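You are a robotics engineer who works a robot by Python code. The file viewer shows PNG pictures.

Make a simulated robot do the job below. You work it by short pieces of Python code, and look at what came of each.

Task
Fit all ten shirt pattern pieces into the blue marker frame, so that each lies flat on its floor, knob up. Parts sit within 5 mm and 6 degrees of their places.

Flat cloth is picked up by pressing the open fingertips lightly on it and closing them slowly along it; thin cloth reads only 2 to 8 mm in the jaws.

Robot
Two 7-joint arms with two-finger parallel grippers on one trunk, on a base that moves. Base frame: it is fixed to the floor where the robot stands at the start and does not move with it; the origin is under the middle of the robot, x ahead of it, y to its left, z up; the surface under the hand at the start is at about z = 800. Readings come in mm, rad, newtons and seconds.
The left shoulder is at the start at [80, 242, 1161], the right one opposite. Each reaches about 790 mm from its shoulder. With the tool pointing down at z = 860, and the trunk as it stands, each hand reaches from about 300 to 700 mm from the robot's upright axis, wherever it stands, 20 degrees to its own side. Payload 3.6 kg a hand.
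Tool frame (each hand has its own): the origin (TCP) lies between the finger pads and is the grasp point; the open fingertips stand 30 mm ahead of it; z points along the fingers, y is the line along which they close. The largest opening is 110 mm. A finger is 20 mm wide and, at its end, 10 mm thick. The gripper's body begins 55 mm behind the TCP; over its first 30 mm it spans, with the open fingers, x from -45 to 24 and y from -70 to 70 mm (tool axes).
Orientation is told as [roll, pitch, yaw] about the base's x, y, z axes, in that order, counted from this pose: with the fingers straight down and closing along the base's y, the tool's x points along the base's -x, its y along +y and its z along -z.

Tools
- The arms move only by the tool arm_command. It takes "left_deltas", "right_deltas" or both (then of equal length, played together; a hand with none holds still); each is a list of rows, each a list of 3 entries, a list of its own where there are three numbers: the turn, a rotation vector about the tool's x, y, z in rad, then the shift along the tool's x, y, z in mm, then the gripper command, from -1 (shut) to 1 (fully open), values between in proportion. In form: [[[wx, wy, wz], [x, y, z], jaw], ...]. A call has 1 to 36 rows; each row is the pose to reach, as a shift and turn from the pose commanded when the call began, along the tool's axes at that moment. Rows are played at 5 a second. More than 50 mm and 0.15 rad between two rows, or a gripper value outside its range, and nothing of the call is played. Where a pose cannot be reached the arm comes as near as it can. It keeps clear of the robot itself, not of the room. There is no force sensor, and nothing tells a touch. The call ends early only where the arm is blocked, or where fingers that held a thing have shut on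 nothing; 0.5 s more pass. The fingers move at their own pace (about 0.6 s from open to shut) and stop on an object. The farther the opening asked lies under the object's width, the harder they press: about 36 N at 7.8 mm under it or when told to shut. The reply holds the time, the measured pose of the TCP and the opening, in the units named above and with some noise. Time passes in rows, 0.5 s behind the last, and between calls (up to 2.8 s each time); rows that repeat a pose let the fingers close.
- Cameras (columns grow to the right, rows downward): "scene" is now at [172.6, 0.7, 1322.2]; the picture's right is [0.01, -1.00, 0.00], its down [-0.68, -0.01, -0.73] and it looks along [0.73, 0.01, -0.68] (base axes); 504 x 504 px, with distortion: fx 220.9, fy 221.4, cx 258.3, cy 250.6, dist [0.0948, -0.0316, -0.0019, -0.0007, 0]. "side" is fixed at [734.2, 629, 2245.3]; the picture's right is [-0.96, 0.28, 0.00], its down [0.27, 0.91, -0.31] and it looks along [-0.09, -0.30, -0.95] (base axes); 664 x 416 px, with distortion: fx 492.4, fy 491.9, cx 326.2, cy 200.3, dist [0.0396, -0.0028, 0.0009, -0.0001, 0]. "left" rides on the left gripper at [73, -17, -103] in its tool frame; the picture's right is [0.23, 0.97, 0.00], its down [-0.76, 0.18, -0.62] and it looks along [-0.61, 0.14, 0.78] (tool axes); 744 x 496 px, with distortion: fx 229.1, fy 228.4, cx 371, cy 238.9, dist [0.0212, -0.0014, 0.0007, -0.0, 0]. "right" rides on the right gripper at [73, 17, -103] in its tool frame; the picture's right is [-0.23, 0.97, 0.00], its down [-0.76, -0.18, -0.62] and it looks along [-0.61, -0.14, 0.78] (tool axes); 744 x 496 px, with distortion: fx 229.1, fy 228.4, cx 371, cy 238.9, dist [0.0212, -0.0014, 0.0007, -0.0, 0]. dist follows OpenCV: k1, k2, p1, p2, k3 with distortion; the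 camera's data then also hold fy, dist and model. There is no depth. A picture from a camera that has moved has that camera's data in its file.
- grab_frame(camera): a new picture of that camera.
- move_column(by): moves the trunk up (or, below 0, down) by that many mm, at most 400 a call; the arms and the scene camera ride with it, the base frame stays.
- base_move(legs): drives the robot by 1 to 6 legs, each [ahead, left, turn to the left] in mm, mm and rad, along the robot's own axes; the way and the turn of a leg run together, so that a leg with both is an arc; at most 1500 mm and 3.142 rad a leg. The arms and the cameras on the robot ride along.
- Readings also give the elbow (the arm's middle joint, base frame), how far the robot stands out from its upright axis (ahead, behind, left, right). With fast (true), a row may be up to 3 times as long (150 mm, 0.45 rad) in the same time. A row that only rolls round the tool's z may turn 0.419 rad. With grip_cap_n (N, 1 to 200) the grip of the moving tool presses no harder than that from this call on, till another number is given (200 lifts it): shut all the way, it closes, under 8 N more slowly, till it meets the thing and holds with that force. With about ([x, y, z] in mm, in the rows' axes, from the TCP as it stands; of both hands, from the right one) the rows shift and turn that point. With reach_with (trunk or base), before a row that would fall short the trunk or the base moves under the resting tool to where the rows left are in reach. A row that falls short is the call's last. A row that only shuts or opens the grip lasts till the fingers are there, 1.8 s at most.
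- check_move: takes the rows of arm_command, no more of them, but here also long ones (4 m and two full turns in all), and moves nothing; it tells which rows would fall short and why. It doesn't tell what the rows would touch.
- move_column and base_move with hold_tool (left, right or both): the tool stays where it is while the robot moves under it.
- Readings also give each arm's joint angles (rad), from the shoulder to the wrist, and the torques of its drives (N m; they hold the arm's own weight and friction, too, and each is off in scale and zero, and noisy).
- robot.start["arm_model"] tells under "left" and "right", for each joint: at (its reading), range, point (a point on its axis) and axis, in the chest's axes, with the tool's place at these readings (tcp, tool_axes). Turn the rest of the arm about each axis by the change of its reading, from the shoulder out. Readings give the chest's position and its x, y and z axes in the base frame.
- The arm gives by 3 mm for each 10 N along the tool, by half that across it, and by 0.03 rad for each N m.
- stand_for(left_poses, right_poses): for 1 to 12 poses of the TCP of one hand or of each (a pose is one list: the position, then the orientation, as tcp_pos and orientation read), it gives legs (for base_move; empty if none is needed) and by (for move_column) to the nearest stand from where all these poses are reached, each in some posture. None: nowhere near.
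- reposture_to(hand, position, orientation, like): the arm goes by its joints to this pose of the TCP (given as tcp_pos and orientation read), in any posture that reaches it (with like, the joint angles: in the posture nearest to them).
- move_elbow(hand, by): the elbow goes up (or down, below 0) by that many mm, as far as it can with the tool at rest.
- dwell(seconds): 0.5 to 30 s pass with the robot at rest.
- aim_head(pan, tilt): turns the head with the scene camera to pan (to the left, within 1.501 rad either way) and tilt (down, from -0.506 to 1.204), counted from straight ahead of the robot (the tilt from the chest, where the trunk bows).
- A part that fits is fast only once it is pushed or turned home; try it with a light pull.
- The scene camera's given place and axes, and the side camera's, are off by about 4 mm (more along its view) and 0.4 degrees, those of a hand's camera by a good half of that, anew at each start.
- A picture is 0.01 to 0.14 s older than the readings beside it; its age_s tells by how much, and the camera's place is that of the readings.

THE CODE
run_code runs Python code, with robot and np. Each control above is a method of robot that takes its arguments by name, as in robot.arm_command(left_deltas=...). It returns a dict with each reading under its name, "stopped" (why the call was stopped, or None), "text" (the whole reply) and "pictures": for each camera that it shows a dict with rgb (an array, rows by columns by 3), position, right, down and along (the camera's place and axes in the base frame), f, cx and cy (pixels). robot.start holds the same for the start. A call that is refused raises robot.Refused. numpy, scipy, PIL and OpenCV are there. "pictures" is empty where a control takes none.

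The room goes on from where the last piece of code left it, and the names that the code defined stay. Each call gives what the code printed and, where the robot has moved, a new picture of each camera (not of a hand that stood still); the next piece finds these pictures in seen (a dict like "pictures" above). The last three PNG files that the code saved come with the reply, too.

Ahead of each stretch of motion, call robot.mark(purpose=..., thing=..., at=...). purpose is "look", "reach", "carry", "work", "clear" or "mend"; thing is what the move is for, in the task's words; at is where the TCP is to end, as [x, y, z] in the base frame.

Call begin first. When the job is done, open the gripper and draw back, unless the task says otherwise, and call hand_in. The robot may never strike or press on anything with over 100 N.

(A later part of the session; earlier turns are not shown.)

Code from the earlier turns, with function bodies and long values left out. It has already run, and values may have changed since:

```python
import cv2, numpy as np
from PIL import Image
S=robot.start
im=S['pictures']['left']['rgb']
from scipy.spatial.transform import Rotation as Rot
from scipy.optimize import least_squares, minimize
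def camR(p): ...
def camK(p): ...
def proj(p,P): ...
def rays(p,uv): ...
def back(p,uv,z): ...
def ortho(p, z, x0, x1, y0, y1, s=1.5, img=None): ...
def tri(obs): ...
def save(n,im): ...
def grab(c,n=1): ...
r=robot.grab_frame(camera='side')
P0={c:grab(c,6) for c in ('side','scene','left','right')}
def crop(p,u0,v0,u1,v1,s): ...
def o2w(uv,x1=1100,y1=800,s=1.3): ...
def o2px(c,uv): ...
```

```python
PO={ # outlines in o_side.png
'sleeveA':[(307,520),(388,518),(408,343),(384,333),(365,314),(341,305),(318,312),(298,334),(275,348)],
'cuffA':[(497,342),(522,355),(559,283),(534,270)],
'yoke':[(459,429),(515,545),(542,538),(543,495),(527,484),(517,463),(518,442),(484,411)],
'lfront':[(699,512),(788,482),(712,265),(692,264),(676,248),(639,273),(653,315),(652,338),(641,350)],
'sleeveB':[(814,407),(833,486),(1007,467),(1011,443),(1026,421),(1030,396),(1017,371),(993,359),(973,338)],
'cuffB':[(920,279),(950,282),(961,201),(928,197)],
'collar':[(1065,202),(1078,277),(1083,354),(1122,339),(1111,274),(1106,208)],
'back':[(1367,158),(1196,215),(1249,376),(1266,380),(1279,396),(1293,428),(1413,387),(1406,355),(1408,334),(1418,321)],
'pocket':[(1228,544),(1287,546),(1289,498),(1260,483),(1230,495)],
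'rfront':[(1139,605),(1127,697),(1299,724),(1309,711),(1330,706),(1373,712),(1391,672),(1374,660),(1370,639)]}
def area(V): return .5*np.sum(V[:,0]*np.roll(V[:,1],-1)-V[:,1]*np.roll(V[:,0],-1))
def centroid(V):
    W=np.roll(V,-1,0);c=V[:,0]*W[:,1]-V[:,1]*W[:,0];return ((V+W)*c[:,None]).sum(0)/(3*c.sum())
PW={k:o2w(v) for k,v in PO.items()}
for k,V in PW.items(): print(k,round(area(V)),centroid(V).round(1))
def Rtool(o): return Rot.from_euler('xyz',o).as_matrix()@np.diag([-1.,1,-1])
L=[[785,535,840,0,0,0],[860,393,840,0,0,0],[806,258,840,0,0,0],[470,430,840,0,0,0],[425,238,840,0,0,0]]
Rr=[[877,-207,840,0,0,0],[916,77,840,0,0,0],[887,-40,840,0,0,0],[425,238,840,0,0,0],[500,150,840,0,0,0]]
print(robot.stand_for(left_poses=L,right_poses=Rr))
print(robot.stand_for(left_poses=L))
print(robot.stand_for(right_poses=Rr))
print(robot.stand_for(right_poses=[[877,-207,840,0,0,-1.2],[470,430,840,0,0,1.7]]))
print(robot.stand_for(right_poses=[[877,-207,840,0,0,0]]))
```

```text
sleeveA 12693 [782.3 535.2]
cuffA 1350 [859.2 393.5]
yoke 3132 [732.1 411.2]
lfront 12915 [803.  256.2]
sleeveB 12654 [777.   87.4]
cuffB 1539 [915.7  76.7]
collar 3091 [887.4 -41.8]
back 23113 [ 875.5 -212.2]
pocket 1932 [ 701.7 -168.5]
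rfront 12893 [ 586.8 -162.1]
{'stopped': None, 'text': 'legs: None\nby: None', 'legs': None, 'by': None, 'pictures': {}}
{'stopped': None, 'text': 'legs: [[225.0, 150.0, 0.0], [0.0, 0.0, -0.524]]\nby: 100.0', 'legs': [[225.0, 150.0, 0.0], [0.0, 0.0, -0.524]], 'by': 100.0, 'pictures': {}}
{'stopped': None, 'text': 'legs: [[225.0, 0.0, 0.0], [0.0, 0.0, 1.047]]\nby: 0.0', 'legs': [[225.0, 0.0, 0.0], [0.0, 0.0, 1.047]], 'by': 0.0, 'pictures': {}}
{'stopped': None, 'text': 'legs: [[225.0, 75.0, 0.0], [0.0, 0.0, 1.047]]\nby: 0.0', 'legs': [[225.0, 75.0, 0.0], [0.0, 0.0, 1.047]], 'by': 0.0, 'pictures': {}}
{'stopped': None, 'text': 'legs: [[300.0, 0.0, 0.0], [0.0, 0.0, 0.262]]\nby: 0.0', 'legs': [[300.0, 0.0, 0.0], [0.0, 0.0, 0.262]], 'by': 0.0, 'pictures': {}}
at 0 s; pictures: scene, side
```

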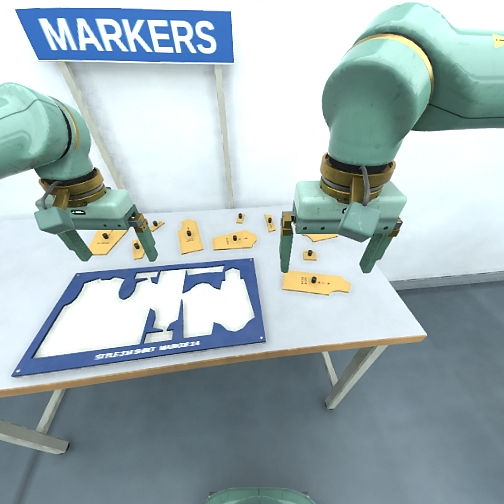

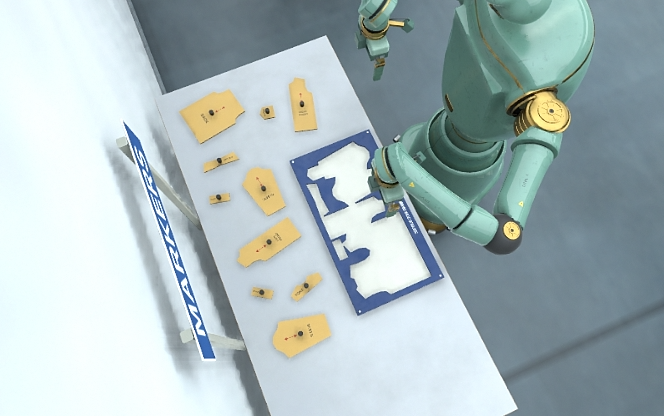

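```python
for x in (650,680,700,730,760,800,850,900):
    d=np.array([x,242,840])-np.array(S['left_tcp_pos'])
    r=robot.check_move(left_deltas=[[[0,0,0],list(np.diag([-1.,1,-1])@d),1]])
    print(x,r['text'])
print(r)
print(back(P0['scene'],[(330,407),(62,450)],0))
print(back(P0['scene'],[(427,337),(0,391),(200,362)],800))
```

```text
650 every row is in reach
680 left hand would fall short: row 1 (row 1: the arm is stretched; short by 14.0 mm and 0.0 rad; the last pose is in reach with the trunk moved by -150.0 mm; with reach_with the robot looks for a place from which the rows are in reach)
700 left hand would fall short: row 1 (row 1: the arm is stretched; short by 37.0 mm and 0.0 rad; the last pose is in reach with the trunk moved by -150.0 mm; with reach_with the robot looks for a place from which the rows are in reach)
730 left hand would fall short: row 1 (row 1: the arm is stretched; short by 70.0 mm and 0.0 rad; the last pose is in reach with the trunk moved by -250.0 mm; with reach_with the robot looks for a place from which the rows are in reach)
760 left hand would fall short: row 1 (row 1: the arm is stretched; short by 102.0 mm and 0.0 rad; the last pose is in reach with the trunk moved by -200.0 mm; with reach_with the robot looks for a place from which the rows are in reach)
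800 left hand would fall short: row 1 (row 1: the arm is stretched; short by 143.0 mm and 0.0 rad; no clear posture reaches the last pose from here; it does with the base 100.0 mm ahead and 0.0 to the left and the trunk moved by -150.0; with reach_with the robot looks for a place from which the rows are in reach)
850 left hand would fall short: row 1 (row 1: the arm is stretched; short by 195.0 mm and 0.0 rad; no clear posture reaches the last pose from here; it does with the base 200.0 mm ahead and 0.0 to the left and the trunk moved by -150.0; with reach_with the robot looks for a place from which the rows are in reach)
900 left hand would fall short: row 1 (row 1: the arm is stretched; short by 244.0 mm and 0.0 rad; no clear posture reaches the last pose from here; it does with the base 200.0 mm ahead and 0.0 to the left and the trunk moved by -150.0; with reach_with the robot looks for a place from which the rows are in reach)
{'stopped': None, 'text': 'left hand would fall short: row 1 (row 1: the arm is stretched; short by 244.0 mm and 0.0 rad; no clear posture reaches the last pose from here; it does with the base 200.0 mm ahead and 0.0 to the left and the trunk moved by -150.0; with reach_with the robot looks for a place from which the rows are in reach)', 'left hand would fall short': 'row 1 (row 1: the arm is stretched; short by 244.0 mm and 0.0 rad; no clear posture reaches the last pose from here; it does with the base 200.0 mm ahead and 0.0 to the left and the trunk moved by -150.0; with reach_with the robot looks for a place from which the rows are in reach)', 'pictures': {}}
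[[ 473.67487316 -347.21721901    0.        ]
 [ 322.07371553  846.2887174     0.        ]]
[[ 435.33848875 -395.98568932  800.        ]
 [ 320.0524707   511.75406359  800.        ]
 [ 369.5055462   131.17778467  800.        ]]
at 0 s; pictures: scene, side
```

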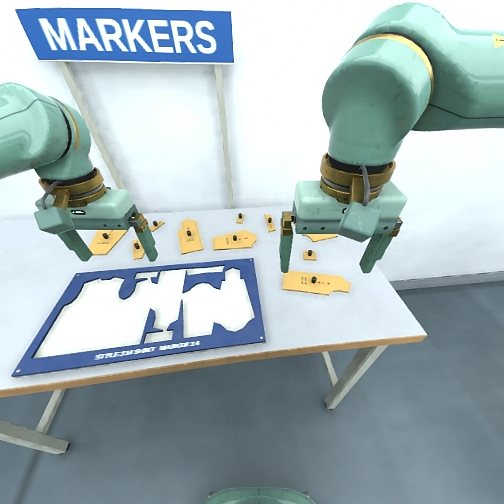

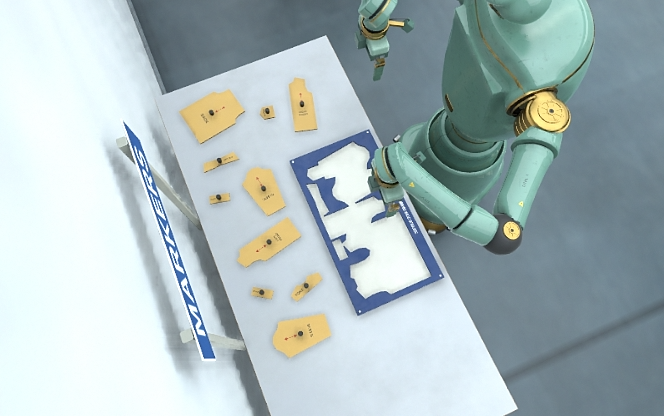

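```python
a=grab('left');b=grab('left');print('grain',np.std(a['rgb']-b['rgb']))
from scipy.ndimage import map_coordinates, gaussian_filter1d
FO=[(190,846),(745,773),(717,532),(752,551),(774,596),(778,668),(850,686),(850,692),(757,704),(765,771),(923,750),(914,684),(873,688),(882,646),(920,623),(903,463),(911,462),(992,741),(1156,719),(1158,636),(1208,652),(1253,690),(1301,698),(1346,680),(1380,632),(1425,601),(1329,268),(1303,269),(1292,190),(1232,165),(1180,205),(1188,288),(1163,291),(1160,373),(1110,352),(1066,316),(1017,309),(972,329),(938,378),(894,408),(869,188),(875,188),(897,242),(1030,213),(1158,205),(1172,128),(1025,152),(867,165),(667,189),(685,318),(643,304),(622,266),(662,260),(655,191),(496,212),(506,280),(598,268),(600,277),(535,310),(548,385),(540,435),(513,459),(476,443),(452,400),(441,340),(440,276),(350,256),(333,280),(270,288),(250,270),(168,311),(184,375),(190,440),(179,487),(146,506)]
FW=o2w(FO,700,560,2.6)
def R2(t): return np.array([[np.cos(t),-np.sin(t)],[np.sin(t),np.cos(t)]])
def T3(x,y,z,t):
    T=np.eye(4);T[:2,:2]=R2(t);T[:3,3]=x,y,z;return T
def app(T,P): return P@T[:3,:3].T+T[:3,3]
def v3(V,z=0): return np.c_[V,np.full(len(V),float(z))]
fth=0.1305; f0=FW[0].copy()
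SH={'frame':(FW-f0)@R2(fth)}
oo=np.array([o2w((155,936),700,560,2.6),o2w((1497,760),700,560,2.6),o2w((1402,48),700,560,2.6),o2w((62,222),700,560,2.6)])
SH['outer']=(oo-f0)@R2(fth)
print(area(SH['frame']),area(SH['outer']),SH['outer'])
# heading of each piece's own "up"
def ang(v): return np.arctan2(v[1],v[0])
HD={'sleeveA':ang(PW['sleeveA'][1]-PW['sleeveA'][0])+np.pi/2,'sleeveB':ang(PW['sleeveB'][1]-PW['sleeveB'][0])+np.pi/2,
'lfront':ang(PW['lfront'][1]-PW['lfront'][0])+np.pi/2,'rfront':ang(PW['rfront'][1]-PW['rfront'][0])+np.pi/2,
'back':ang(PW['back'][1]-PW['back'][0])+np.pi/2,'yoke':ang(PW['yoke'][1]-PW['yoke'][0])+np.pi/2,'pocket':ang(PW['pocket'][1]-PW['pocket'][0])+np.pi/2,
'cuffA':ang(PW['cuffA'][2]-PW['cuffA'][1])+np.pi/2,'cuffB':ang(PW['cuffB'][2]-PW['cuffB'][1])+np.pi/2,'collar':ang(PW['collar'][0]-PW['collar'][2])+np.pi/2}
wrap=lambda a:(a+np.pi)%(2*np.pi)-np.pi
POSE0={}
for k,V in PW.items():
    c=centroid(V);POSE0[k]=np.r_[c,wrap(HD[k])];SH[k]=(V-c)@R2(HD[k])
def samp(img,uv):
    u=uv[...,0].astype(np.float32);v=uv[...,1].astype(np.float32)
    return cv2.remap(np.asarray(img,np.float32),u,v,cv2.INTER_CUBIC,borderMode=cv2.BORDER_REPLICATE)
def is_yel(c): return (c[...,0]-c[...,2]>45)&(c[...,0]>135)&(c[...,0]>c[...,1])
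def is_blue(c): return (c[...,2]-c[...,0]>20)&(c[...,2]-c[...,1]>14)&(c[...,0]<125)
def is_light(c): return (c.min(-1)>105)&(np.abs(c[...,0]-c[...,2])<42)&(c[...,1]-c[...,0]<22)
def measure(p,V,T,th,kind,w=3,step=2.0,mask=None):
    """edge points of polygon V (top face at local z=0, walls th deep). returns rows: edge, level(0 top,1 foot), u, v, wallpx"""
    out=[];N=len(V);img=p['rgb'];H,W=img.shape[:2]
    for i in range(N):
        A,B=V[i],V[(i+1)%N];L=np.linalg.norm(B-A)
        if L<4: continue
        e=(B-A)/L;n=np.array([e[1],-e[0]])*(-1 if kind=='frame' else 1) # points off the material
        ss=np.arange(0,L,0.2);uv=proj(p,app(T,v3(A+ss[:,None]*e)))
        ok=np.isfinite(uv[:,0])
        if ok.sum()<3: continue
        ss=ss[ok];uv=uv[ok];al=np.r_[0,np.cumsum(np.linalg.norm(np.diff(uv,axis=0),axis=1))]
        if al[-1]<4: continue
        m=min(2.5,al[-1]*.35);k=max(2,int((al[-1]-2*m)/step)+1)
        s=np.interp(np.linspace(m,al[-1]-m,k),al,ss);Q=A+s[:,None]*e
        u0=proj(p,app(T,v3(Q)));t=proj(p,app(T,v3(Q+.1*e)))-u0;t/=np.linalg.norm(t,axis=1,keepdims=True)
        nn=np.c_[t[:,1],-t[:,0]];nn*=np.sign(((proj(p,app(T,v3(Q+.1*n)))-u0)*nn).sum(1))[:,None]
        wl=((proj(p,app(T,v3(Q,-th)))-u0)*nn).sum(1)
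        for j in range(k):
            if not np.isfinite(wl[j]+nn[j,0]) or not(4<u0[j,0]<W-5 and 4<u0[j,1]<H-5): continue
            if mask is not None and mask[int(round(u0[j,1])),int(round(u0[j,0]))]: continue
            wp=max(wl[j],0);d=np.arange(-w-5,w+wp+5.01,.25)
            pr=samp(img,u0[j]+d[None,:,None]*nn[j]+np.array([-.8,0,.8])[:,None,None]*t[j]).mean(0)
            col=lambda x:pr[int(np.clip(round((x-d[0])*4),0,len(d)-1))]
            def peak(sig,c,ww,thr):
                g=gaussian_filter1d(sig,2.4,order=1)*4;idx=np.where(np.abs(d-c)<=ww)[0];q=idx[np.argmax(g[idx])]
                if q in(idx[0],idx[-1]) or g[q]<thr: return None
                return d[q]+.125*(g[q-1]-g[q+1])/(g[q-1]-2*g[q]+g[q+1])
            if kind in('frame','outer'):
                if kind=='outer' and wl[j]>0: continue
                x=peak(pr[:,:2].mean(1),wp,w,18)
                if x is not None and is_light(col(x+2)) and is_blue(col(x-wp-1.8)):
                    out.append([i,1 if wl[j]>0 else 0,*(u0[j]+x*nn[j]),wl[j]])
                if wp>3:
                    x=peak(-pr@np.array([.3,.59,.11]),0,min(w,wp*.7),7)
                    if x is not None and is_blue(col(x-2)) and col(x+1.6)[0]<60 and col(x+1.6)[2]>=col(x+1.6)[1]-2: out.append([i,0,*(u0[j]+x*nn[j]),wl[j]])
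            else:
                if wp>2.0:
                    x=peak(-pr@np.array([.5,.5,0]),0,min(w,2+wp),12)
                    if x is not None and is_yel(col(x-2.2)) and col(x+1.2)[0]>col(x+1.2)[1]+2: out.append([i,0,*(u0[j]+x*nn[j]),wl[j]])
                else:
                    x=peak(pr[:,2]-pr[:,0],0,w,14)
                    if x is not None and is_yel(col(x-2.5)) and (is_light(col(x+wp+2.5)) or is_blue(col(x+wp+2.5))): out.append([i,.4 if wp>0 else 0,*(u0[j]+x*nn[j]),wl[j]])
    return np.array(out).reshape(-1,5)
def corr(p,c):
    q=dict(p);R=camR(p);q['position']=p['position']+np.asarray(c[:3])@R
    R=Rot.from_rotvec(np.asarray(c[3:])*1e-3).as_matrix().T@R
    q['right'],q['down'],q['along']=R;return q
def normpts(p,uv):
    n=cv2.undistortPointsIter(np.ascontiguousarray(uv,float).reshape(-1,1,2),camK(p),np.array(p['dist'],float),None,None,(3,50,1e-9)).reshape(-1,2);return np.c_[n,np.ones(len(n))]
def eres(Rc,pc,f,V,T,th,M,nh):
    i=M[:,0].astype(int);z=-M[:,1]*th
    A=(app(T,np.c_[V[i],z])-pc)@Rc.T;B=(app(T,np.c_[V[(i+1)%len(V)],z])-pc)@Rc.T
    l=np.cross(A,B);return f*(l*nh).sum(1)/np.hypot(l[:,0],l[:,1])
def overlay(p,items,s=2,box=None,pts=None):
    im=np.clip(p['rgb'],0,255).astype(np.uint8);u0=v0=0
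    if box: u0,v0,u1,v1=box;im=im[v0:v1,u0:u1]
    im=cv2.resize(im,None,fx=s,fy=s,interpolation=cv2.INTER_CUBIC)
    f=lambda uv:((uv-[u0,v0]+.5)*s-.5)
    for V,T,colr in items:
        for i in range(len(V)):
            Q=V[i]+np.linspace(0,1,12)[:,None]*(V[(i+1)%len(V)]-V[i]);uv=proj(p,app(T,v3(Q)));uv=uv[np.isfinite(uv[:,0])]
            if len(uv)>1: cv2.polylines(im,[(f(uv)*16).astype(np.int32)],False,colr,1,cv2.LINE_AA,4)
    if pts is not None:
        for m in pts: cv2.circle(im,tuple((f(m[2:4])*16).astype(int)),16,(255,0,0) if m[1]<1 else (0,200,0),-1,cv2.LINE_AA,4)
    return im
TF=T3(*f0,813,fth)
for c,box,s in(('side',(160,60,470,380),4),('scene',(0,190,400,400),4),('left',(0,0,640,320),2.5)):
    p=P0[c];Ms=[measure(p,SH['frame'],TF,6,'frame',3),measure(p,SH['outer'],TF,10,'outer',3)]+[measure(p,SH[k],T3(*POSE0[k][:2],806,POSE0[k][2]),5,'p',3) for k in PW]
    save(c+'.png',overlay(p,[(SH['frame'],TF,(255,0,255))],s,box,np.vstack(Ms)))
```

```text
grain 2.1244376
87081.6568047337 143873.22485207097 [[ -32.56929961   17.85157116]
 [ -32.61963499 -502.72218816]
 [ 243.65273868 -502.12998951]
 [ 244.36566409   17.58097991]]
at 0 s; pictures: side.png, scene.png, left.png
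```

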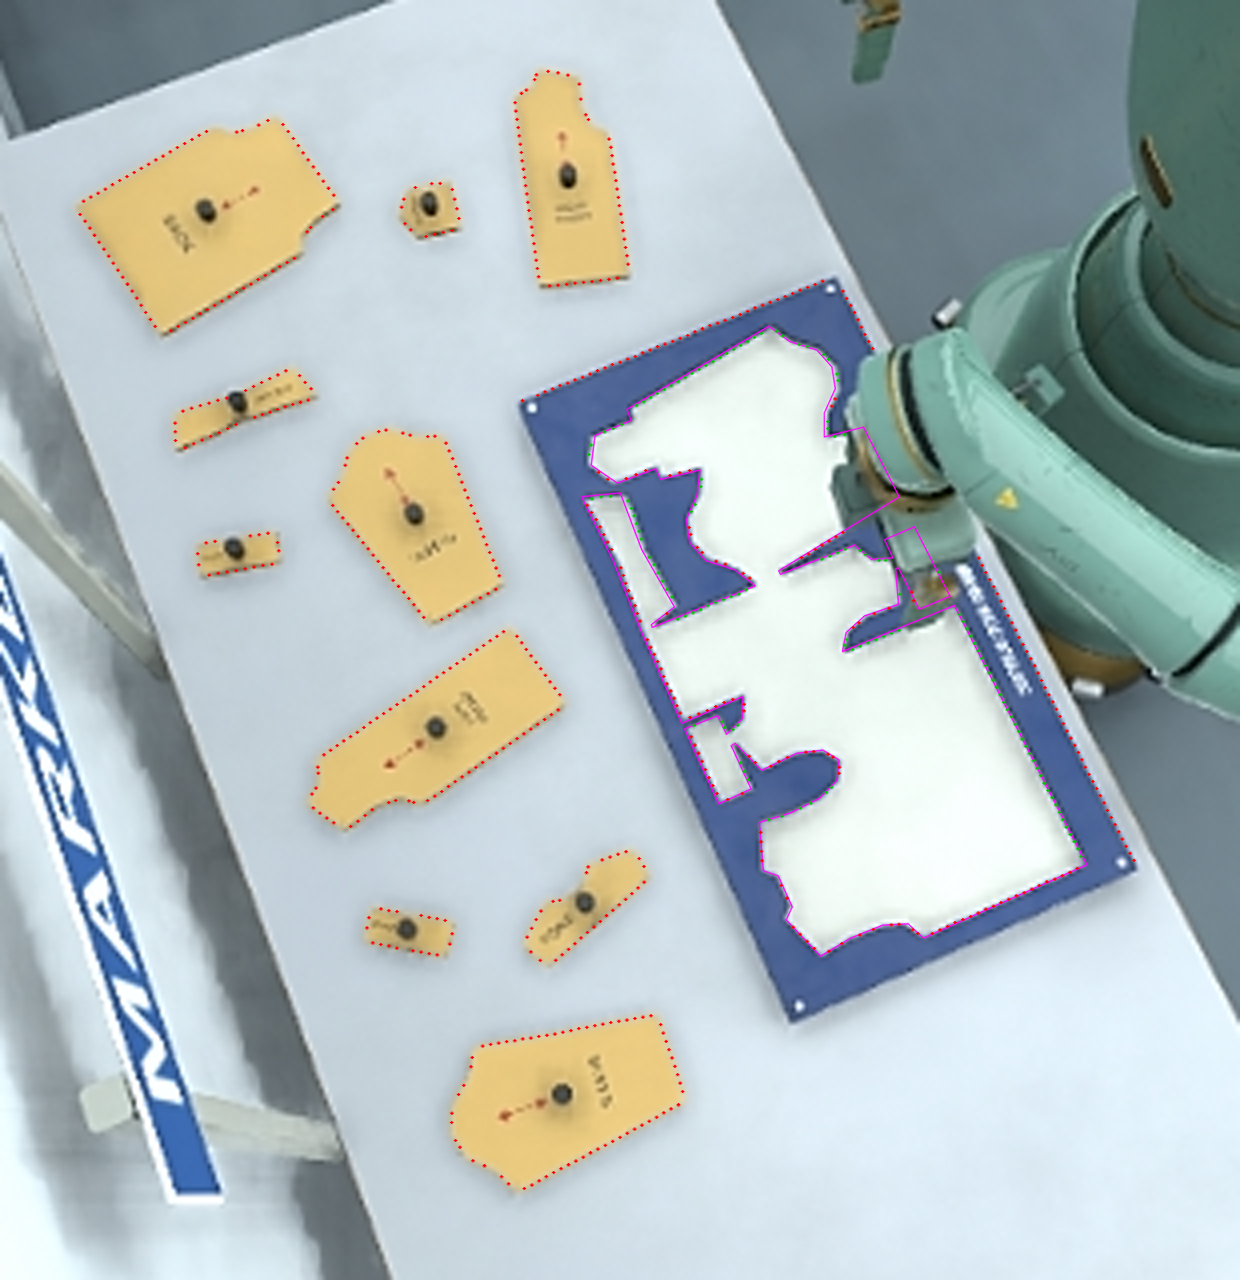

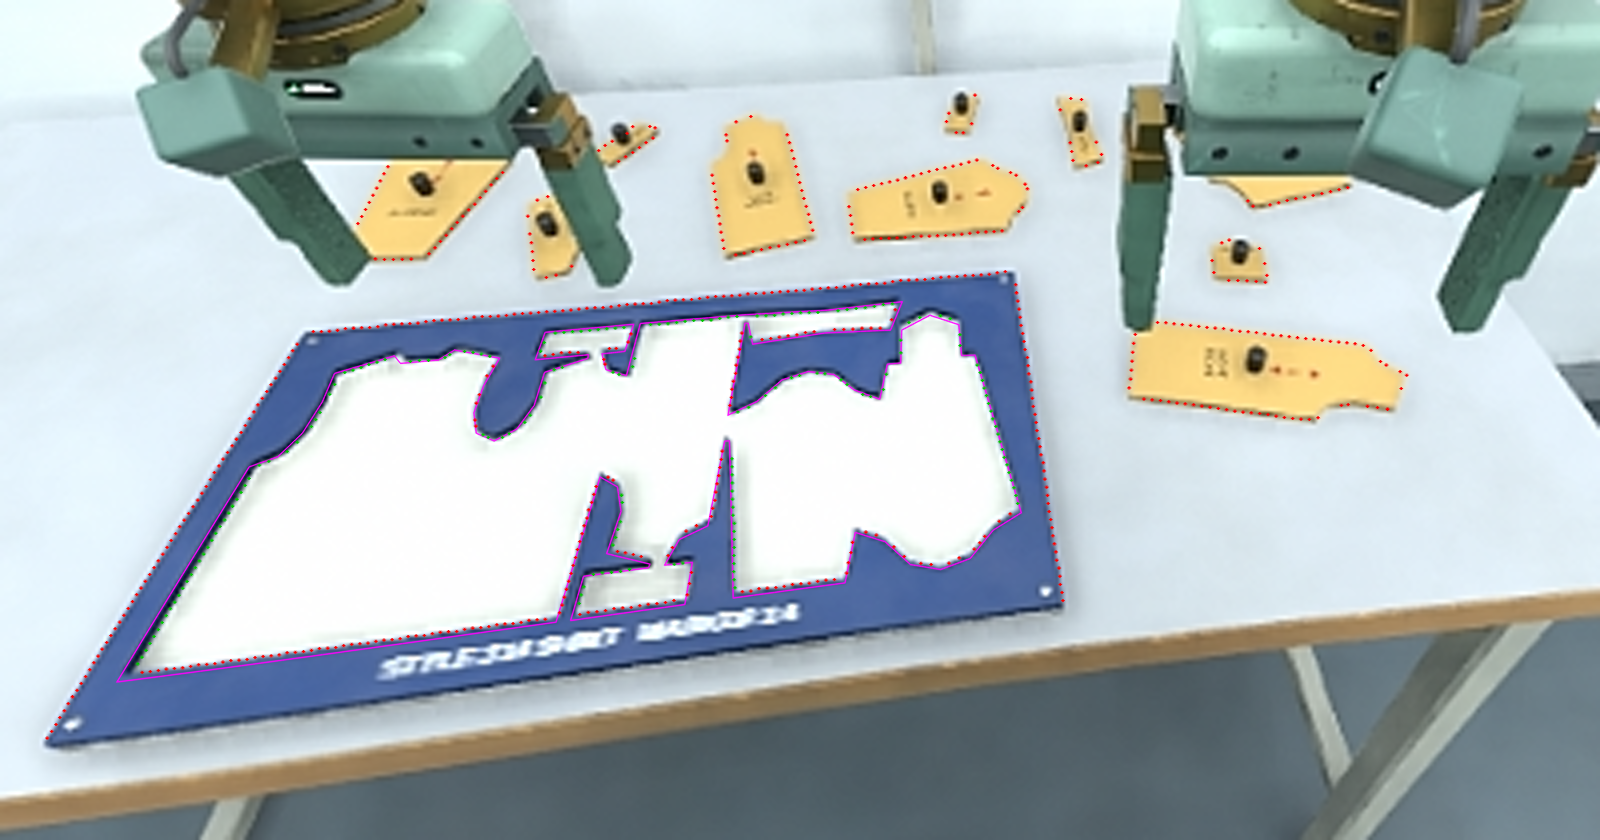

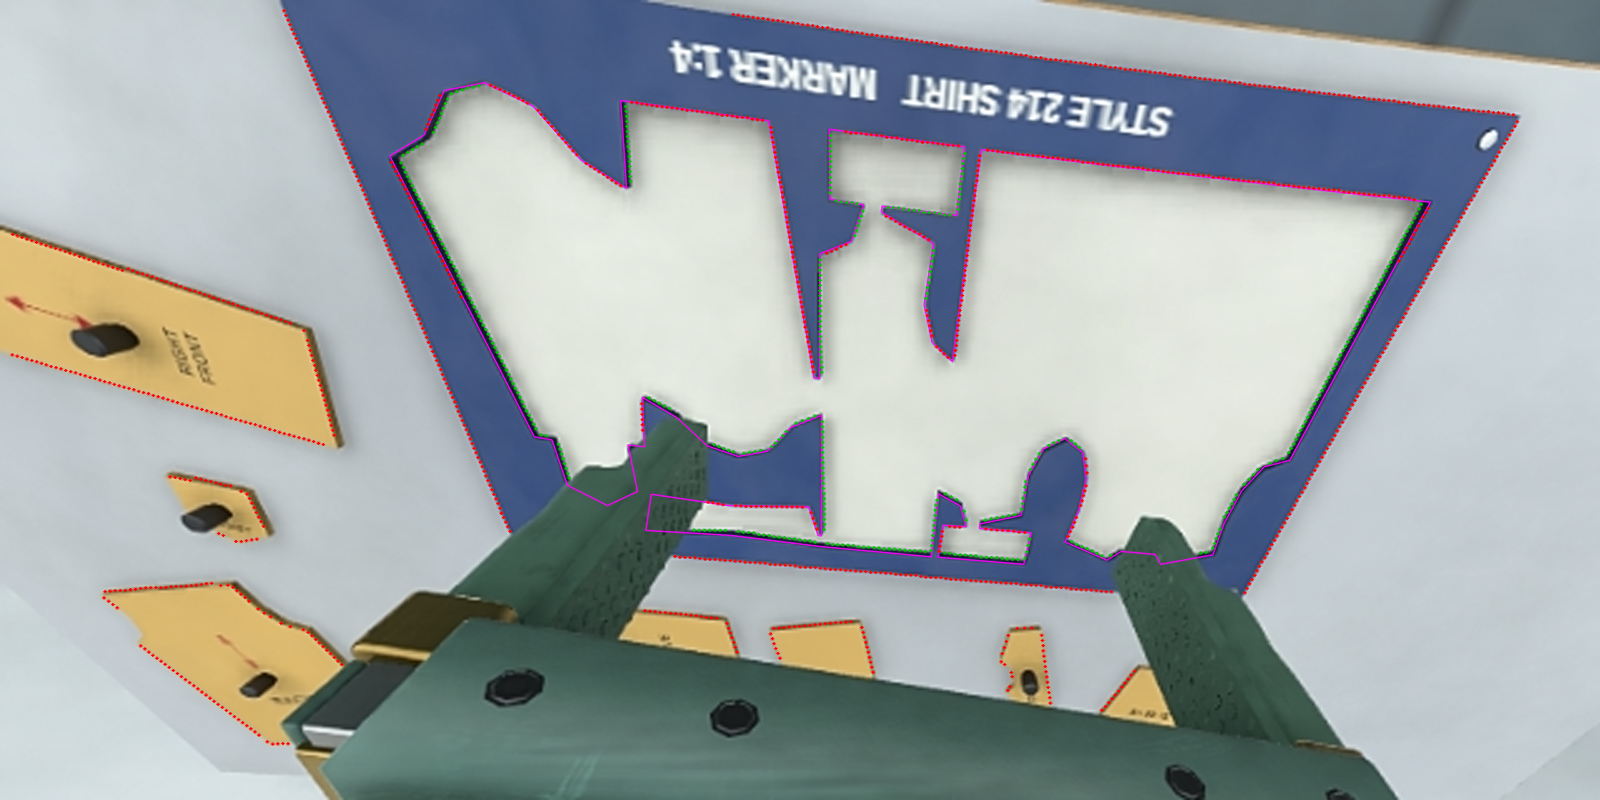

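```python
import time
NAMES=list(PW)
X={};PR={}
def addp(k,v,s): X[k]=np.array(v,float).ravel().copy();PR[k]=(X[k].copy(),np.broadcast_to(np.array(s,float),X[k].shape).copy())
for c in('side','scene'): addp('m_'+c,np.zeros(6),[3,3,5,5,5,5])
for c in('left','right'): addp('m_'+c,np.zeros(6),[1.6,1.6,2.5,3,3,3])
for c in P0: addp('b_'+c,[0,0,0,0],.15)
for k in SH: addp('S_'+k,SH[k],3)
addp('zf',[813],5);addp('df',[6],2);addp('zp',[805],4);addp('tp',[5],1)
for k in NAMES: addp('P_'+k+'_t',POSE0[k],[.01,.01,1e-4])
IM={}   # id -> dict(p, cam, states{name:state}, M{name:(M,nh)})
def addimg(i,c,p,states,sig=(.3,1.)):
    IM[i]=dict(p=p,cam=c,states=dict(states),M={},R=camR(p));addp('i_'+i,np.zeros(6),[sig[0]]*3+[sig[1]]*3)
def campose(i,X):
    I=IM[i];c=X['m_'+I['cam']]+X['i_'+i]
    return Rot.from_rotvec(c[3:]*1e-3).as_matrix().T@I['R'],I['p']['position']+c[:3]@I['R']
def cam(i): return corr(IM[i]['p'],X['m_'+IM[i]['cam']]+X['i_'+i])
def objT(i,k,X):
    if k in('frame','outer'): return T3(*f0,X['zf'][0],fth),X['df'][0],['zf','df']
    s=IM[i]['states'][k];key='P_'+k+'_'+s;P=X[key]
    if s[0]=='t': return T3(P[0],P[1],X['zp'][0],P[2]),X['tp'][0],[key,'zp','tp']
    if s[0]=='f': return T3(P[0],P[1],X['zf'][0]-X['df'][0]+X['tp'][0],P[2]),X['tp'][0],[key,'zf','df','tp']
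    T=np.eye(4);T[:3,:3]=Rot.from_euler('xyz',P[3:]).as_matrix();T[:3,3]=P[:3];return T,X['tp'][0],[key,'tp']
def meas(i,w=3,only=None):
    I=IM[i];p=cam(i)
    for k in (only or ['frame','outer']+list(I['states'])):
        T,th,_=objT(i,k,X);M=measure(p,X['S_'+k].reshape(-1,2),T,th,k if k in('frame','outer') else 'p',w,2.0 if I['cam'] in('side','scene') else 3.0,I.get('mask'))
        if len(M)>=6: I['M'][k]=(M,normpts(p,M[:,2:4]))
        else: I['M'].pop(k,None)
def fres(i,k,X,cp=None):
    I=IM[i];Rc,pc=cp or campose(i,X);T,th,_=objT(i,k,X);M,nh=I['M'][k];b=X['b_'+I['cam']]
    r=eres(Rc,pc,I['p']['f'],X['S_'+k].reshape(-1,2),T,th,M,nh)
    if k=='frame': return -r-np.where((M[:,1]==0)&(M[:,4]>0),b[1],b[0])
    if k=='outer': return r-b[0]
    return r-np.where(M[:,4]>2,b[3],b[2])
def solve(ids=None,free=None,it=4,verbose=False,only=None):
    ids=ids or list(IM)
    F=[(i,k,['m_'+IM[i]['cam'],'i_'+i,'b_'+IM[i]['cam'],'S_'+k]+objT(i,k,X)[2]) for i in ids for k in IM[i]['M'] if only is None or k in only]
    keys=sorted({q for f in F for q in f[2] if free is None or free(q)});off={};n=0
    for q in keys: off[q]=n;n+=len(X[q])
    for t in range(it):
        Hh=np.zeros((n,n));g=np.zeros(n)
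        for q in keys:
            s=np.arange(off[q],off[q]+len(X[q]));Hh[s,s]+=1/PR[q][1]**2;g[s]+=(X[q]-PR[q][0])/PR[q][1]**2
        for i,k,qs in F:
            qs=[q for q in qs if q in off]
            if not qs: continue
            cp=campose(i,X);r=fres(i,k,X,cp);J=[];idx=[]
            for q in qs:
                for j in range(len(X[q])):
                    X[q][j]+=1e-5;J.append((fres(i,k,X,None if q[:2] in('m_','i_') else cp)-r)/1e-5);X[q][j]-=1e-5;idx.append(off[q]+j)
            M=IM[i]['M'][k][0];sg=np.where((M[:,1]>0)&(M[:,1]<1),1.2,.6)
            J=np.array(J).T;wt=1/(1+(r/(1.5 if t==0 else .5))**2)/sg**2
            Hh[np.ix_(idx,idx)]+=J.T@(J*wt[:,None]);g[idx]+=J.T@(wt*r)
        d=-np.linalg.solve(Hh,g)
        for q in keys: X[q]+=d[off[q]:off[q]+len(X[q])]
    sd=np.sqrt(np.diag(np.linalg.inv(Hh)))
    return {q:sd[off[q]:off[q]+len(X[q])] for q in keys}
def report(sd,keys):
    for q in keys:
        if q in X: print(q,X[q].round(3),'+-',sd[q].round(2) if q in sd else '')
np.set_printoptions(suppress=True,linewidth=170)
STATE={k:'t' for k in NAMES}
for c in P0: addimg(c+'0',c,P0[c],STATE,(.3,1) if c!='side' else (.01,.01))
t0=time.time()
for w in(3,2.5,2):
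    for i in IM: meas(i,w)
    sd=solve()
print(time.time()-t0)
GK=['zf','df','zp','tp']+['m_'+c for c in P0]+['b_'+c for c in P0]
report(sd,GK)
for i in IM: print(i,{k:(len(IM[i]['M'][k][0]),round(float(np.median(np.abs(fres(i,k,X)))),2)) for k in IM[i]['M']})
for k in SH: print(k,X['S_'+k].reshape(-1,2).round(1).tolist())
```

```text
4.192916631698608
zf [814.887] +- [1.27]
df [5.469] +- [0.24]
zp [806.014] +- [1.32]
tp [5.693] +- [0.8]
m_side [ 0.096 -0.451  2.087 -0.243 -0.608 -0.955] +- [2.37 2.31 1.74 1.52 1.55 0.96]
m_scene [-2.696 -0.127 -5.176 -3.211  6.408  1.391] +- [0.94 1.18 1.14 1.55 1.53 1.26]
m_left [ 0.936 -0.121 -0.89  -0.097 -5.367  3.541] +- [0.52 0.86 1.06 1.44 1.2  1.19]
m_right [-3.229 -1.699 -0.831  0.219 -0.601 -0.954] +- [0.64 0.93 1.12 1.47 1.25 1.18]
b_side [-0.006  0.    -0.038  0.   ] +- [0.05 0.15 0.06 0.15]
b_scene [-0.014  0.     0.026  0.   ] +- [0.05 0.15 0.06 0.15]
b_left [ 0.    -0.019  0.016 -0.066] +- [0.08 0.13 0.1  0.12]
b_right [-0.073  0.026  0.001 -0.07 ] +- [0.08 0.11 0.09 0.12]
side0 {'frame': (259, 0.06), 'outer': (92, 0.05), 'sleeveA': (64, 0.08), 'cuffA': (19, 0.08), 'yoke': (31, 0.07), 'lfront': (73, 0.05), 'sleeveB': (56, 0.04), 'cuffB': (16, 0.05), 'collar': (33, 0.04), 'back': (75, 0.05), 'pocket': (15, 0.08), 'rfront': (58, 0.07)}
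scene0 {'frame': (349, 0.06), 'outer': (185, 0.05), 'sleeveA': (30, 0.07), 'cuffA': (12, 0.16), 'yoke': (11, 0.08), 'lfront': (38, 0.06), 'sleeveB': (45, 0.06), 'cuffB': (7, 0.09), 'collar': (11, 0.07), 'back': (14, 0.06), 'pocket': (12, 0.1), 'rfront': (67, 0.06)}
left0 {'frame': (520, 0.05), 'outer': (316, 0.05), 'sleeveA': (7, 0.08), 'yoke': (21, 0.13), 'lfront': (22, 0.05), 'sleeveB': (15, 0.16), 'back': (63, 0.04), 'pocket': (27, 0.06), 'rfront': (99, 0.04)}
right0 {'frame': (398, 0.05), 'outer': (77, 0.04), 'sleeveA': (58, 0.05), 'cuffA': (13, 0.07), 'yoke': (27, 0.07), 'lfront': (6, 0.05), 'sleeveB': (16, 0.09), 'pocket': (12, 0.08), 'rfront': (71, 0.06)}
frame [[0.4, -0.8], [-0.6, -215.7], [92.8, -216.3], [84.3, -228.7], [65.6, -234.8], [37.4, -232.6], [27.7, -259.6], [25.3, -259.4], [25.6, -222.7], [-0.7, -222.4], [-1.0, -284.4], [25.1, -284.7], [25.5, -268.0], [41.1, -273.9], [48.8, -290.6], [110.4, -291.4], [110.3, -294.1], [-1.2, -310.3], [-1.4, -374.4], [30.4, -379.4], [21.5, -397.1], [4.3, -412.2], [-1.7, -431.3], [4.6, -450.4], [21.1, -465.3], [30.1, -483.3], [161.7, -464.1], [163.2, -454.0], [197.2, -454.7], [210.3, -431.9], [196.6, -409.3], [162.8, -409.6], [162.7, -400.1], [130.6, -394.6], [140.7, -375.9], [157.4, -360.8], [162.5, -342.9], [156.9, -324.4], [139.8, -309.0], [131.3, -291.3], [216.9, -291.8], [216.6, -294.1], [193.5, -300.3], [197.4, -351.7], [193.4, -400.3], [224.3, -409.8], [220.4, -353.1], [224.8, -291.9], [225.1, -216.5], [175.5, -216.5], [183.3, -199.8], [199.0, -194.1], [199.1, -210.8], [225.1, -211.3], [225.4, -149.0], [199.3, -148.6], [198.8, -184.5], [196.3, -184.9], [187.6, -158.8], [158.6, -160.5], [139.8, -154.0], [132.1, -141.4], [139.7, -128.7], [156.5, -122.7], [180.4, -122.1], [204.7, -125.1], [217.3, -91.3], [209.6, -82.9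], [210.4, -56.9], [217.0, -51.0], [205.0, -19.1], [179.9, -21.8], [154.9, -20.5], [138.9, -13.9], [132.8, -1.5]]
outer [[-31.2, 17.4], [-33.8, -501.1], [241.7, -502.5], [244.1, 15.6]]
sleeveA [[-80.6, 29.6], [-79.1, -33.4], [51.8, -50.8], [60.2, -32.6], [76.0, -18.4], [82.5, 0.0], [77.4, 18.2], [60.3, 33.3], [49.7, 51.6]]
cuffA [[12.4, 30.6], [-12.4, 30.6], [-11.5, -31.0], [13.0, -30.7]]
yoke [[-14.8, 49.2], [-15.8, -48.7], [7.2, -52.7], [20.9, -21.9], [14.5, -10.8], [12.9, 7.2], [21.1, 20.9], [8.7, 52.9]]
lfront [[-89.7, 36.4], [-88.8, -37.2], [86.5, -33.8], [92.2, -18.9], [108.1, -11.1], [98.5, 21.8], [64.6, 21.5], [48.0, 27.9], [41.9, 39.2]]
sleeveB [[-81.4, 31.7], [-80.5, -31.3], [51.6, -49.1], [58.5, -32.1], [74.1, -18.4], [81.6, -1.2], [76.8, 20.3], [60.8, 33.4], [48.8, 53.6]]
cuffB [[11.9, 32.0], [-12.5, 31.0], [-11.8, -31.4], [14.1, -31.0]]
collar [[15.7, -59.3], [11.9, -0.6], [14.9, 57.6], [-15.3, 49.1], [-11.0, -0.0], [-14.6, -50.5]]
back [[-85.4, 69.7], [-85.8, -69.2], [44.9, -69.8], [52.1, -57.5], [67.5, -51.7], [92.6, -50.1], [93.0, 48.6], [68.4, 49.8], [52.7, 56.4], [45.5, 68.7]]
pocket [[-19.9, 22.5], [-20.5, -20.6], [15.8, -21.4], [26.9, -0.3], [16.3, 21.7]]
rfront [[-91.3, 37.3], [-92.3, -36.4], [42.4, -38.2], [48.0, -26.4], [64.5, -20.2], [95.4, -21.4], [107.0, 11.9], [91.6, 17.9], [85.1, 35.1]]
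at 0 s; pictures: none, as the robot has not moved
```

```python
def shp(k): return X['S_'+k].reshape(-1,2)
from scipy.spatial import ConvexHull
def knob_sil(p,c,z0,r,h):
    a=np.linspace(0,2*np.pi,48,endpoint=False);C=c+r*np.c_[np.cos(a),np.sin(a)]
    return proj(p,np.r_[v3(C,z0),v3(C,z0+h)])
def knob_pts(p,c,z0,r=7,h=22,w=3):
    uv=knob_sil(p,c,z0,r,h)
    if not np.isfinite(uv).all(): return np.zeros((0,4))
    Hh=uv[ConvexHull(uv).vertices];Hh=np.r_[Hh,Hh[:1]];al=np.r_[0,np.cumsum(np.linalg.norm(np.diff(Hh,axis=0),axis=1))];out=[]
    for s in np.arange(0,al[-1],1.5):
        j=np.searchsorted(al,s,'right')-1;t=(Hh[j+1]-Hh[j])/(al[j+1]-al[j]);q=Hh[j]+t*(s-al[j]);n=np.array([t[1],-t[0]])
        d=np.arange(-w-3,w+3.01,.25);pr=samp(p['rgb'],(q+d[:,None]*n)[None])[0];g=gaussian_filter1d(pr[:,:2].mean(1),2.4,order=1)*4
        m=12+np.argmax(g[12:-12])
        if m in(12,len(g)-13) or g[m]<20 or pr[m-6].max()>95 or pr[m+8][0]<110 or pr[m-6][1]-pr[m-6][0]>12: continue
        out.append([*(q+n*(d[m]+.125*(g[m-1]-g[m+1])/(g[m-1]-2*g[m]+g[m+1]))),*n])
    return np.array(out).reshape(-1,4)
def fit_knob(ids,c,z0,r=7,h=22,sr=3,w=3):
    x=np.r_[c,r,h]
    for it in range(3):
        ob=[(cam(i),knob_pts(cam(i),x[:2],z0,x[2],x[3],w)) for i in ids];ob=[o for o in ob if len(o[1])>7]
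        def f(x): return np.concatenate([(M[:,:2]*M[:,2:]).sum(1)-(knob_sil(p,x[:2],z0,x[2],x[3])@M[:,2:].T).max(0) for p,M in ob]+[(x[2:]-[r,h])/sr*.3])
        s=least_squares(f,x,loss='soft_l1',f_scale=.3);x=s.x
    return x,len(ob),np.median(np.abs(s.fun))
KN={}
for k in NAMES:
    P=X['P_'+k+'_t'];c=P[:2]+R2(P[2])@centroid(shp(k))
    x,n,e=fit_knob(list(IM),c,X['zp'][0]);KN[k]=x[:2];print(k,x.round(1),(x[:2]-c).round(1),n,round(e,2),'head',np.degrees(P[2]).round(1))
def sdist(Q,V):
    A=V;B=np.roll(V,-1,0);E=B-A;t=np.clip(((Q[:,None]-A)*E).sum(-1)/(E*E).sum(-1),0,1)
    D=np.linalg.norm(Q[:,None]-A-t[...,None]*E,axis=-1).min(1)
    c=((A[:,1]>Q[:,1:2])!=(B[:,1]>Q[:,1:2]))&(Q[:,:1]<E[:,0]*(Q[:,1:2]-A[:,1])/(E[:,1]+1e-12)+A[:,0])
    return np.where(c.sum(1)%2==1,D,-D)   # + inside
def dens(V,st=2.):
    return np.vstack([V[i]+np.linspace(0,1,max(2,int(np.linalg.norm(V[(i+1)%len(V)]-V[i])/st)),endpoint=False)[:,None]*(V[(i+1)%len(V)]-V[i]) for i in range(len(V))])
def put(V,P): return V@R2(P[2]).T+P[:2]
TG={'back':[86.3,-71,0],'yoke':[195.5,-71.5,0],'lfront':[90,-179,0],'rfront':[133.5,-254,-np.pi],'sleeveA':[80,-342.5,0],'sleeveB':[81,-431.5,-np.pi],'pocket':[183,-432,0],'collar':[209,-351,0],'cuffA':[212.2,-180,0],'cuffB':[12.3,-253.5,0]}
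for k in NAMES:
    Q=dens(shp(k));x=np.r_[TG[k],1.]
    for it in range(2):
        m=sdist(put(Q,x),shp('frame'))<2.5
        x=least_squares(lambda x:sdist(put(Q[m],x),shp('frame'))-x[3],x,loss='soft_l1',f_scale=.3).x
    TG[k]=x[:3];print(k,x.round(3))
def drawlay(poses,s=3,fn='lay.png'):
    im=np.full((int(250*s),int(505*s),3),255,np.uint8);f=lambda V:(np.c_[(10-V[:,1])*s,(238-V[:,0])*s]*16).astype(np.int32)
    cv2.polylines(im,[f(shp('frame'))],True,(0,0,255),1,cv2.LINE_AA,4)
    for k,P in poses.items(): cv2.polylines(im,[f(put(shp(k),P))],True,(220,90,0),1,cv2.LINE_AA,4);cv2.putText(im,k,tuple(int(a) for a in f(P[None,:2])[0]//16-[25,0]),0,.6,(0,0,0))
    save(fn,im)
drawlay(TG)
def f2w(P): return np.r_[f0+R2(fth)@P[:2],P[2]+fth]
def w2f(P): return np.r_[R2(-fth)@(P[:2]-f0),P[2]-fth]
for k in NAMES: print(k,f2w(TG[k]).round(2),np.degrees(wrap(f2w(TG[k])[2]-X['P_'+k+'_t'][2])).round())
```

```text
sleeveA [783.4 535.5   6.2  17.3] [0.5 0.7] 3 0.15 head 1.4
cuffA [860.2 394.    6.   17.5] [0.7 0.3] 3 0.13 head 62.8
yoke [732.6 411.5   6.1  17.4] [0.3 0.5] 4 0.16 head -64.2
lfront [803.6 256.1   6.1  17.9] [0.3 0. ] 2 0.21 head 18.6
sleeveB [778.7  87.8   6.1  17.6] [ 0.3 -0.2] 2 0.2 head -76.5
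cuffB [916.8  76.9   5.9  18.9] [ 0.9 -0.2] 2 0.14 head 82.3
collar [888.5 -41.4   5.9  17.7] [ 0.5 -0.3] 2 0.14 head 96.8
back [ 877.3 -212.3    6.3   17.2] [ 1.  -0.7] 2 0.14 head -161.6
pocket [ 702.8 -168.4    6.2   17.4] [ 0.3 -0.3] 4 0.19 head -1.9
rfront [ 588.5 -160.7    6.4   17. ] [ 0.5 -0.3] 4 0.2 head -97.4
sleeveA [  79.403 -342.358   -0.023    0.744]
cuffA [ 211.832 -179.816   -0.015    0.684]
yoke [195.602 -72.055   0.008   0.572]
lfront [  89.458 -180.083   -0.023    0.648]
sleeveB [  80.929 -429.978   -3.163    0.678]
cuffB [  11.876 -253.669   -0.028    0.332]
collar [ 208.641 -349.844   -0.01     0.254]
back [ 86.445 -71.092   0.      0.744]
pocket [ 181.553 -432.449    0.015    0.864]
rfront [ 132.712 -254.558   -3.133    0.547]
sleeveA [497.7  157.62   0.11] 5.0
cuffA [607.85 336.01   0.12] -56.0
yoke [577.74 440.74   0.14] 72.0
lfront [486.55 319.82   0.11] -12.0
sleeveB [510.62  70.94  -3.03] -97.0
cuffB [419.21 236.76   0.1 ] -76.0
collar [626.82 167.01   0.12] -90.0
back [469.38 427.49   0.13] 169.0
pocket [610.71  81.58   0.15] 10.0
rfront [539.13 251.61  -3.  ] -75.0
at 0 s; pictures: lay.png
```

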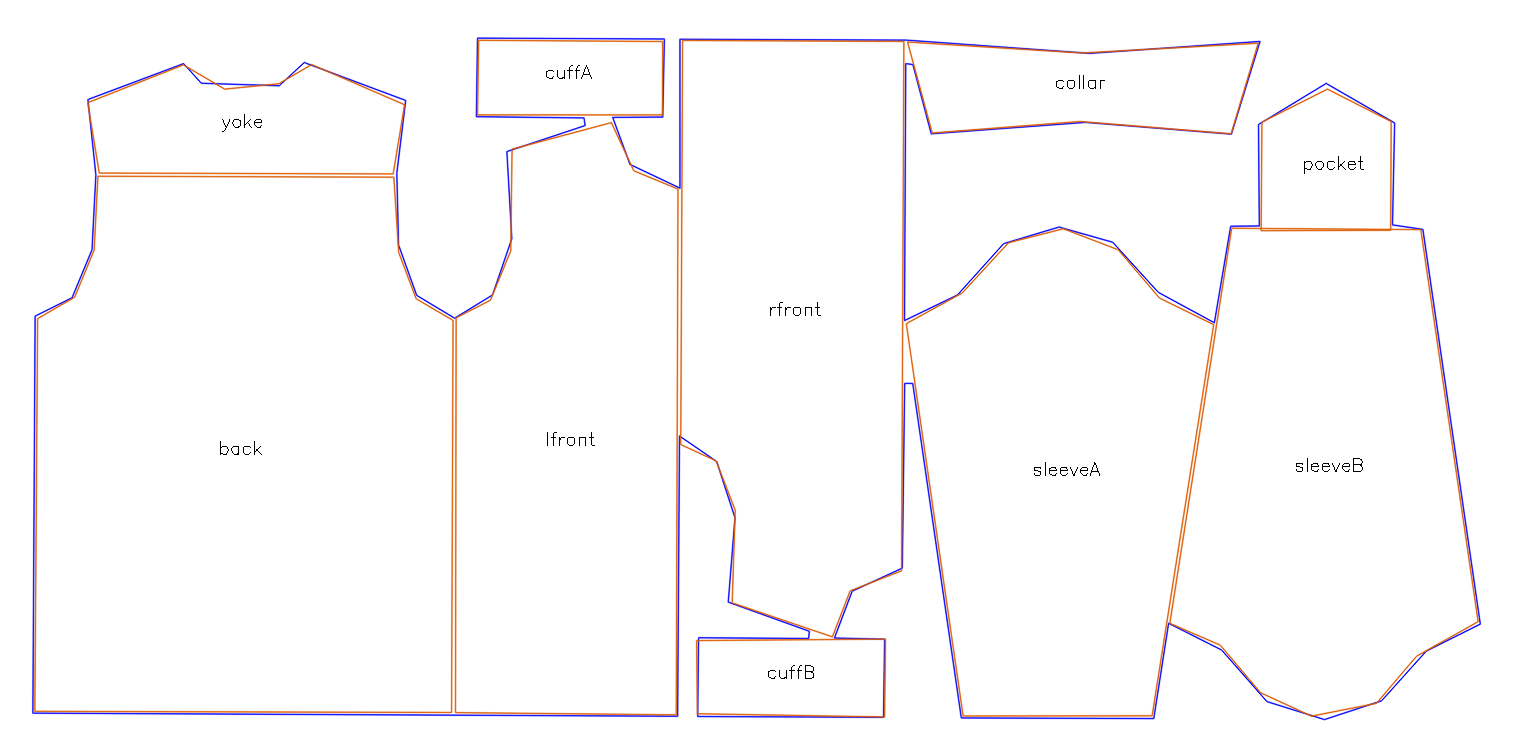

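```python
LAST=dict(S)
def TT(pos,o):
    T=np.eye(4);T[:3,:3]=Rtool(o if np.ndim(o) else [0,0,o]);T[:3,3]=pos;return T
def cur(h): return TT(LAST[h+'_tcp_pos'],LAST[h+'_orientation'])
jaw=lambda g:float(np.clip(-1+2*g/110,-1,1))
def torows(T0,Ts,gs):
    out=[]
    for T,g in zip(Ts,gs):
        D=np.linalg.inv(T0)@T;out.append([Rot.from_matrix(D[:3,:3]).as_rotvec().tolist(),D[:3,3].tolist(),jaw(g)])
    return out
def Tb(b): return T3(b[0],b[1],0,b[2])
def hyp(h,base,wps,yaw0=None):
    """wps: (x,y,z,yaw deg, unwrapped) in the room; checks as if the base stood at base"""
    b0=LAST['robot x, y, heading'];M=Tb(b0)@np.linalg.inv(Tb(base))
    a=np.r_[app(np.linalg.inv(M),np.array(LAST[h+'_tcp_pos'])),(np.degrees(LAST[h+'_orientation'][2]) if yaw0 is None else yaw0)+np.degrees(base[2]-b0[2])];Ts=[];lab=[]
    for j,w in enumerate(wps):
        w=np.array(w,float);n=max(1,int(np.ceil(abs(w[3]-a[3])/80)))
        for t in np.arange(1,n+1)/n:
            q=a+(w-a)*t;Ts.append(M@TT(q[:3],np.radians(q[3])));lab.append(j)
        a=w
    try: r=robot.check_move(**{h+'_deltas':torows(cur(h),Ts,[40]*len(Ts))})
    except robot.Refused as e: return 'REF '+str(e)
    t=r['text'];return 'ok' if t.startswith('every') else (lab,t[:170])
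ta=0.1265
def stand(a,b,psi): return np.r_[R2(ta)@[383+a,b],ta+np.radians(psi)]
def job(k,y0,rot,tk=None):
    A=KN[k];B=f2w(TG[tk or k]);return [(*A,890,y0),(*A,839,y0),(*A,890,y0),(*B[:2],895,y0+rot),(*B[:2],848,y0+rot)]
for st in((-210,90,25),(-215,70,22)):
    b=stand(*st);print(st,b)
    for k,y0,rot in(('rfront',-28,-75),('back',-240,169),('back',-50,-191),('sleeveB',-10,-97),('collar',-50,-90),('pocket',-90,10),('cuffB',-10,-76),('cuffB',-180,104),('lfront',-72,-12)):
        print(' ',k,y0,hyp('right',b,job(k,y0,rot)))
for st in((-215,180,-20),(-215,140,-20)):
    b=stand(*st);print(st,b)
    for k,y0,rot in(('sleeveA',60,5),('sleeveA',-89,5),('lfront',70,-12),('lfront',-72,-12),('yoke',-64,72),('cuffA',62,-56),('cuffA',-28,-56)):
        print(' ',k,y0,hyp('left',b,job(k,y0,rot)))
```

```text
(-210, 90, 25) [160.26299023 111.10703832   0.56283231]
  rfront -28 ([0, 1, 2, 3, 4], 'right hand would fall short: row 1, 2, 3, 4 (row 1: joint 4 at its end (1 is at the shoulder); short by 241.0 mm and 0.559 rad; another posture of the arm reaches the las')
  back -240 ([0, 0, 0, 0, 1, 2, 3, 3, 3, 4], 'right hand would fall short: row 3, 4, 5, 6, 7, 8 (row 3: joint 3, 7 at its end (1 is at the shoulder); short by 86.0 mm and 2.88 rad; another posture of the arm reaches ')
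  back -50 ([0, 0, 1, 2, 3, 3, 3, 4], 'right hand would fall short: row 6, 7, 8 (row 6: joint 3, 7 at its end (1 is at the shoulder); short by 94.0 mm and 1.937 rad; another posture of the arm reaches the last')
  sleeveB -10 ([0, 1, 2, 3, 3, 4], 'right hand would fall short: row 5, 6 (row 5: joint 4 at its end (1 is at the shoulder); short by 37.0 mm and 0.227 rad; the last pose is in reach with the trunk moved by')
  collar -50 ok
  pocket -90 ok
  cuffB -10 ok
  cuffB -180 ([0, 0, 0, 1, 2, 3, 3, 4], 'right hand would fall short: row 3, 4, 5, 6 (row 3: joint 7 at its end (1 is at the shoulder); short by 84.0 mm and 2.775 rad; another posture of the arm reaches the last')
  lfront -72 ok
(-215, 70, 22) [157.82620031  90.63603309   0.51047244]
  rfront -28 ([0, 1, 2, 3, 4], 'right hand would fall short: row 1 (row 1: joint 4 at its end (1 is at the shoulder); short by 142.0 mm and 0.332 rad; another posture of the arm reaches the last pose; w')
  back -240 ([0, 0, 0, 0, 1, 2, 3, 3, 3, 4], 'right hand would fall short: row 3, 4, 5, 6, 7, 8 (row 3: joint 3, 7 at its end (1 is at the shoulder); short by 80.0 mm and 2.827 rad; another posture of the arm reaches')
  back -50 ([0, 1, 2, 3, 3, 3, 4], 'right hand would fall short: row 5, 6, 7 (row 5: joint 3, 7 at its end (1 is at the shoulder); short by 96.0 mm and 1.972 rad; another posture of the arm reaches the last')
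  sleeveB -10 ([0, 1, 2, 3, 3, 4], 'right hand would fall short: row 5 (row 5: joint 4 at its end (1 is at the shoulder); short by 5.0 mm and 0.017 rad; another posture of the arm reaches the last pose; wit')
  collar -50 ok
  pocket -90 ok
  cuffB -10 ([0, 1, 2, 3, 4], 'right hand would fall short: row 2 (row 2: joint 7 at its end (1 is at the shoulder); short by 26.0 mm and 0.0 rad; another posture of the arm reaches the last pose; with')
  cuffB -180 ([0, 0, 0, 1, 2, 3, 3, 4], 'right hand would fall short: row 3, 4, 5, 6 (row 3: joint 7 at its end (1 is at the shoulder); short by 82.0 mm and 2.827 rad; another posture of the arm reaches the last')
  lfront -72 ok
(-215, 180, -20) [143.94828252 199.75708238  -0.22256585]
  sleeveA 60 ([0, 1, 2, 3, 4], 'left hand would fall short: row 5 (row 5: joint 3, 7 at its end (1 is at the shoulder); short by 23.0 mm and 0.0 rad; another posture of the arm reaches the last pose; wi')
  sleeveA -89 ok
  lfront 70 ([0, 0, 1, 2, 3, 4], 'left hand would fall short: row 5, 6 (row 5: joint 3, 7 at its end (1 is at the shoulder); short by 53.0 mm and 0.035 rad; another posture of the arm reaches the last pos')
  lfront -72 ok
  yoke -64 ok
  cuffA 62 ok
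  cuffA -28 ok
(-215, 140, -20) [148.99479808 160.07670082  -0.22256585]
  sleeveA 60 ([0, 1, 2, 3, 4], 'left hand would fall short: row 4, 5 (row 4: joint 3, 7 at its end (1 is at the shoulder); short by 96.0 mm and 0.017 rad; another posture of the arm reaches the last pos')
  sleeveA -89 ok
  lfront 70 ([0, 0, 1, 2, 3, 4], 'left hand would fall short: row 5, 6 (row 5: joint 3, 7 at its end (1 is at the shoulder); short by 46.0 mm and 0.035 rad; another posture of the arm reaches the last pos')
  lfront -72 ([0, 1, 2, 3, 4], 'left hand would fall short: row 4 (row 4: joint 4 at its end (1 is at the shoulder); short by 16.0 mm and 0.017 rad; another posture of the arm reaches the last pose; wit')
  yoke -64 ok
  cuffA 62 ok
  cuffA -28 ok
at 0 s; pictures: scene, side
```

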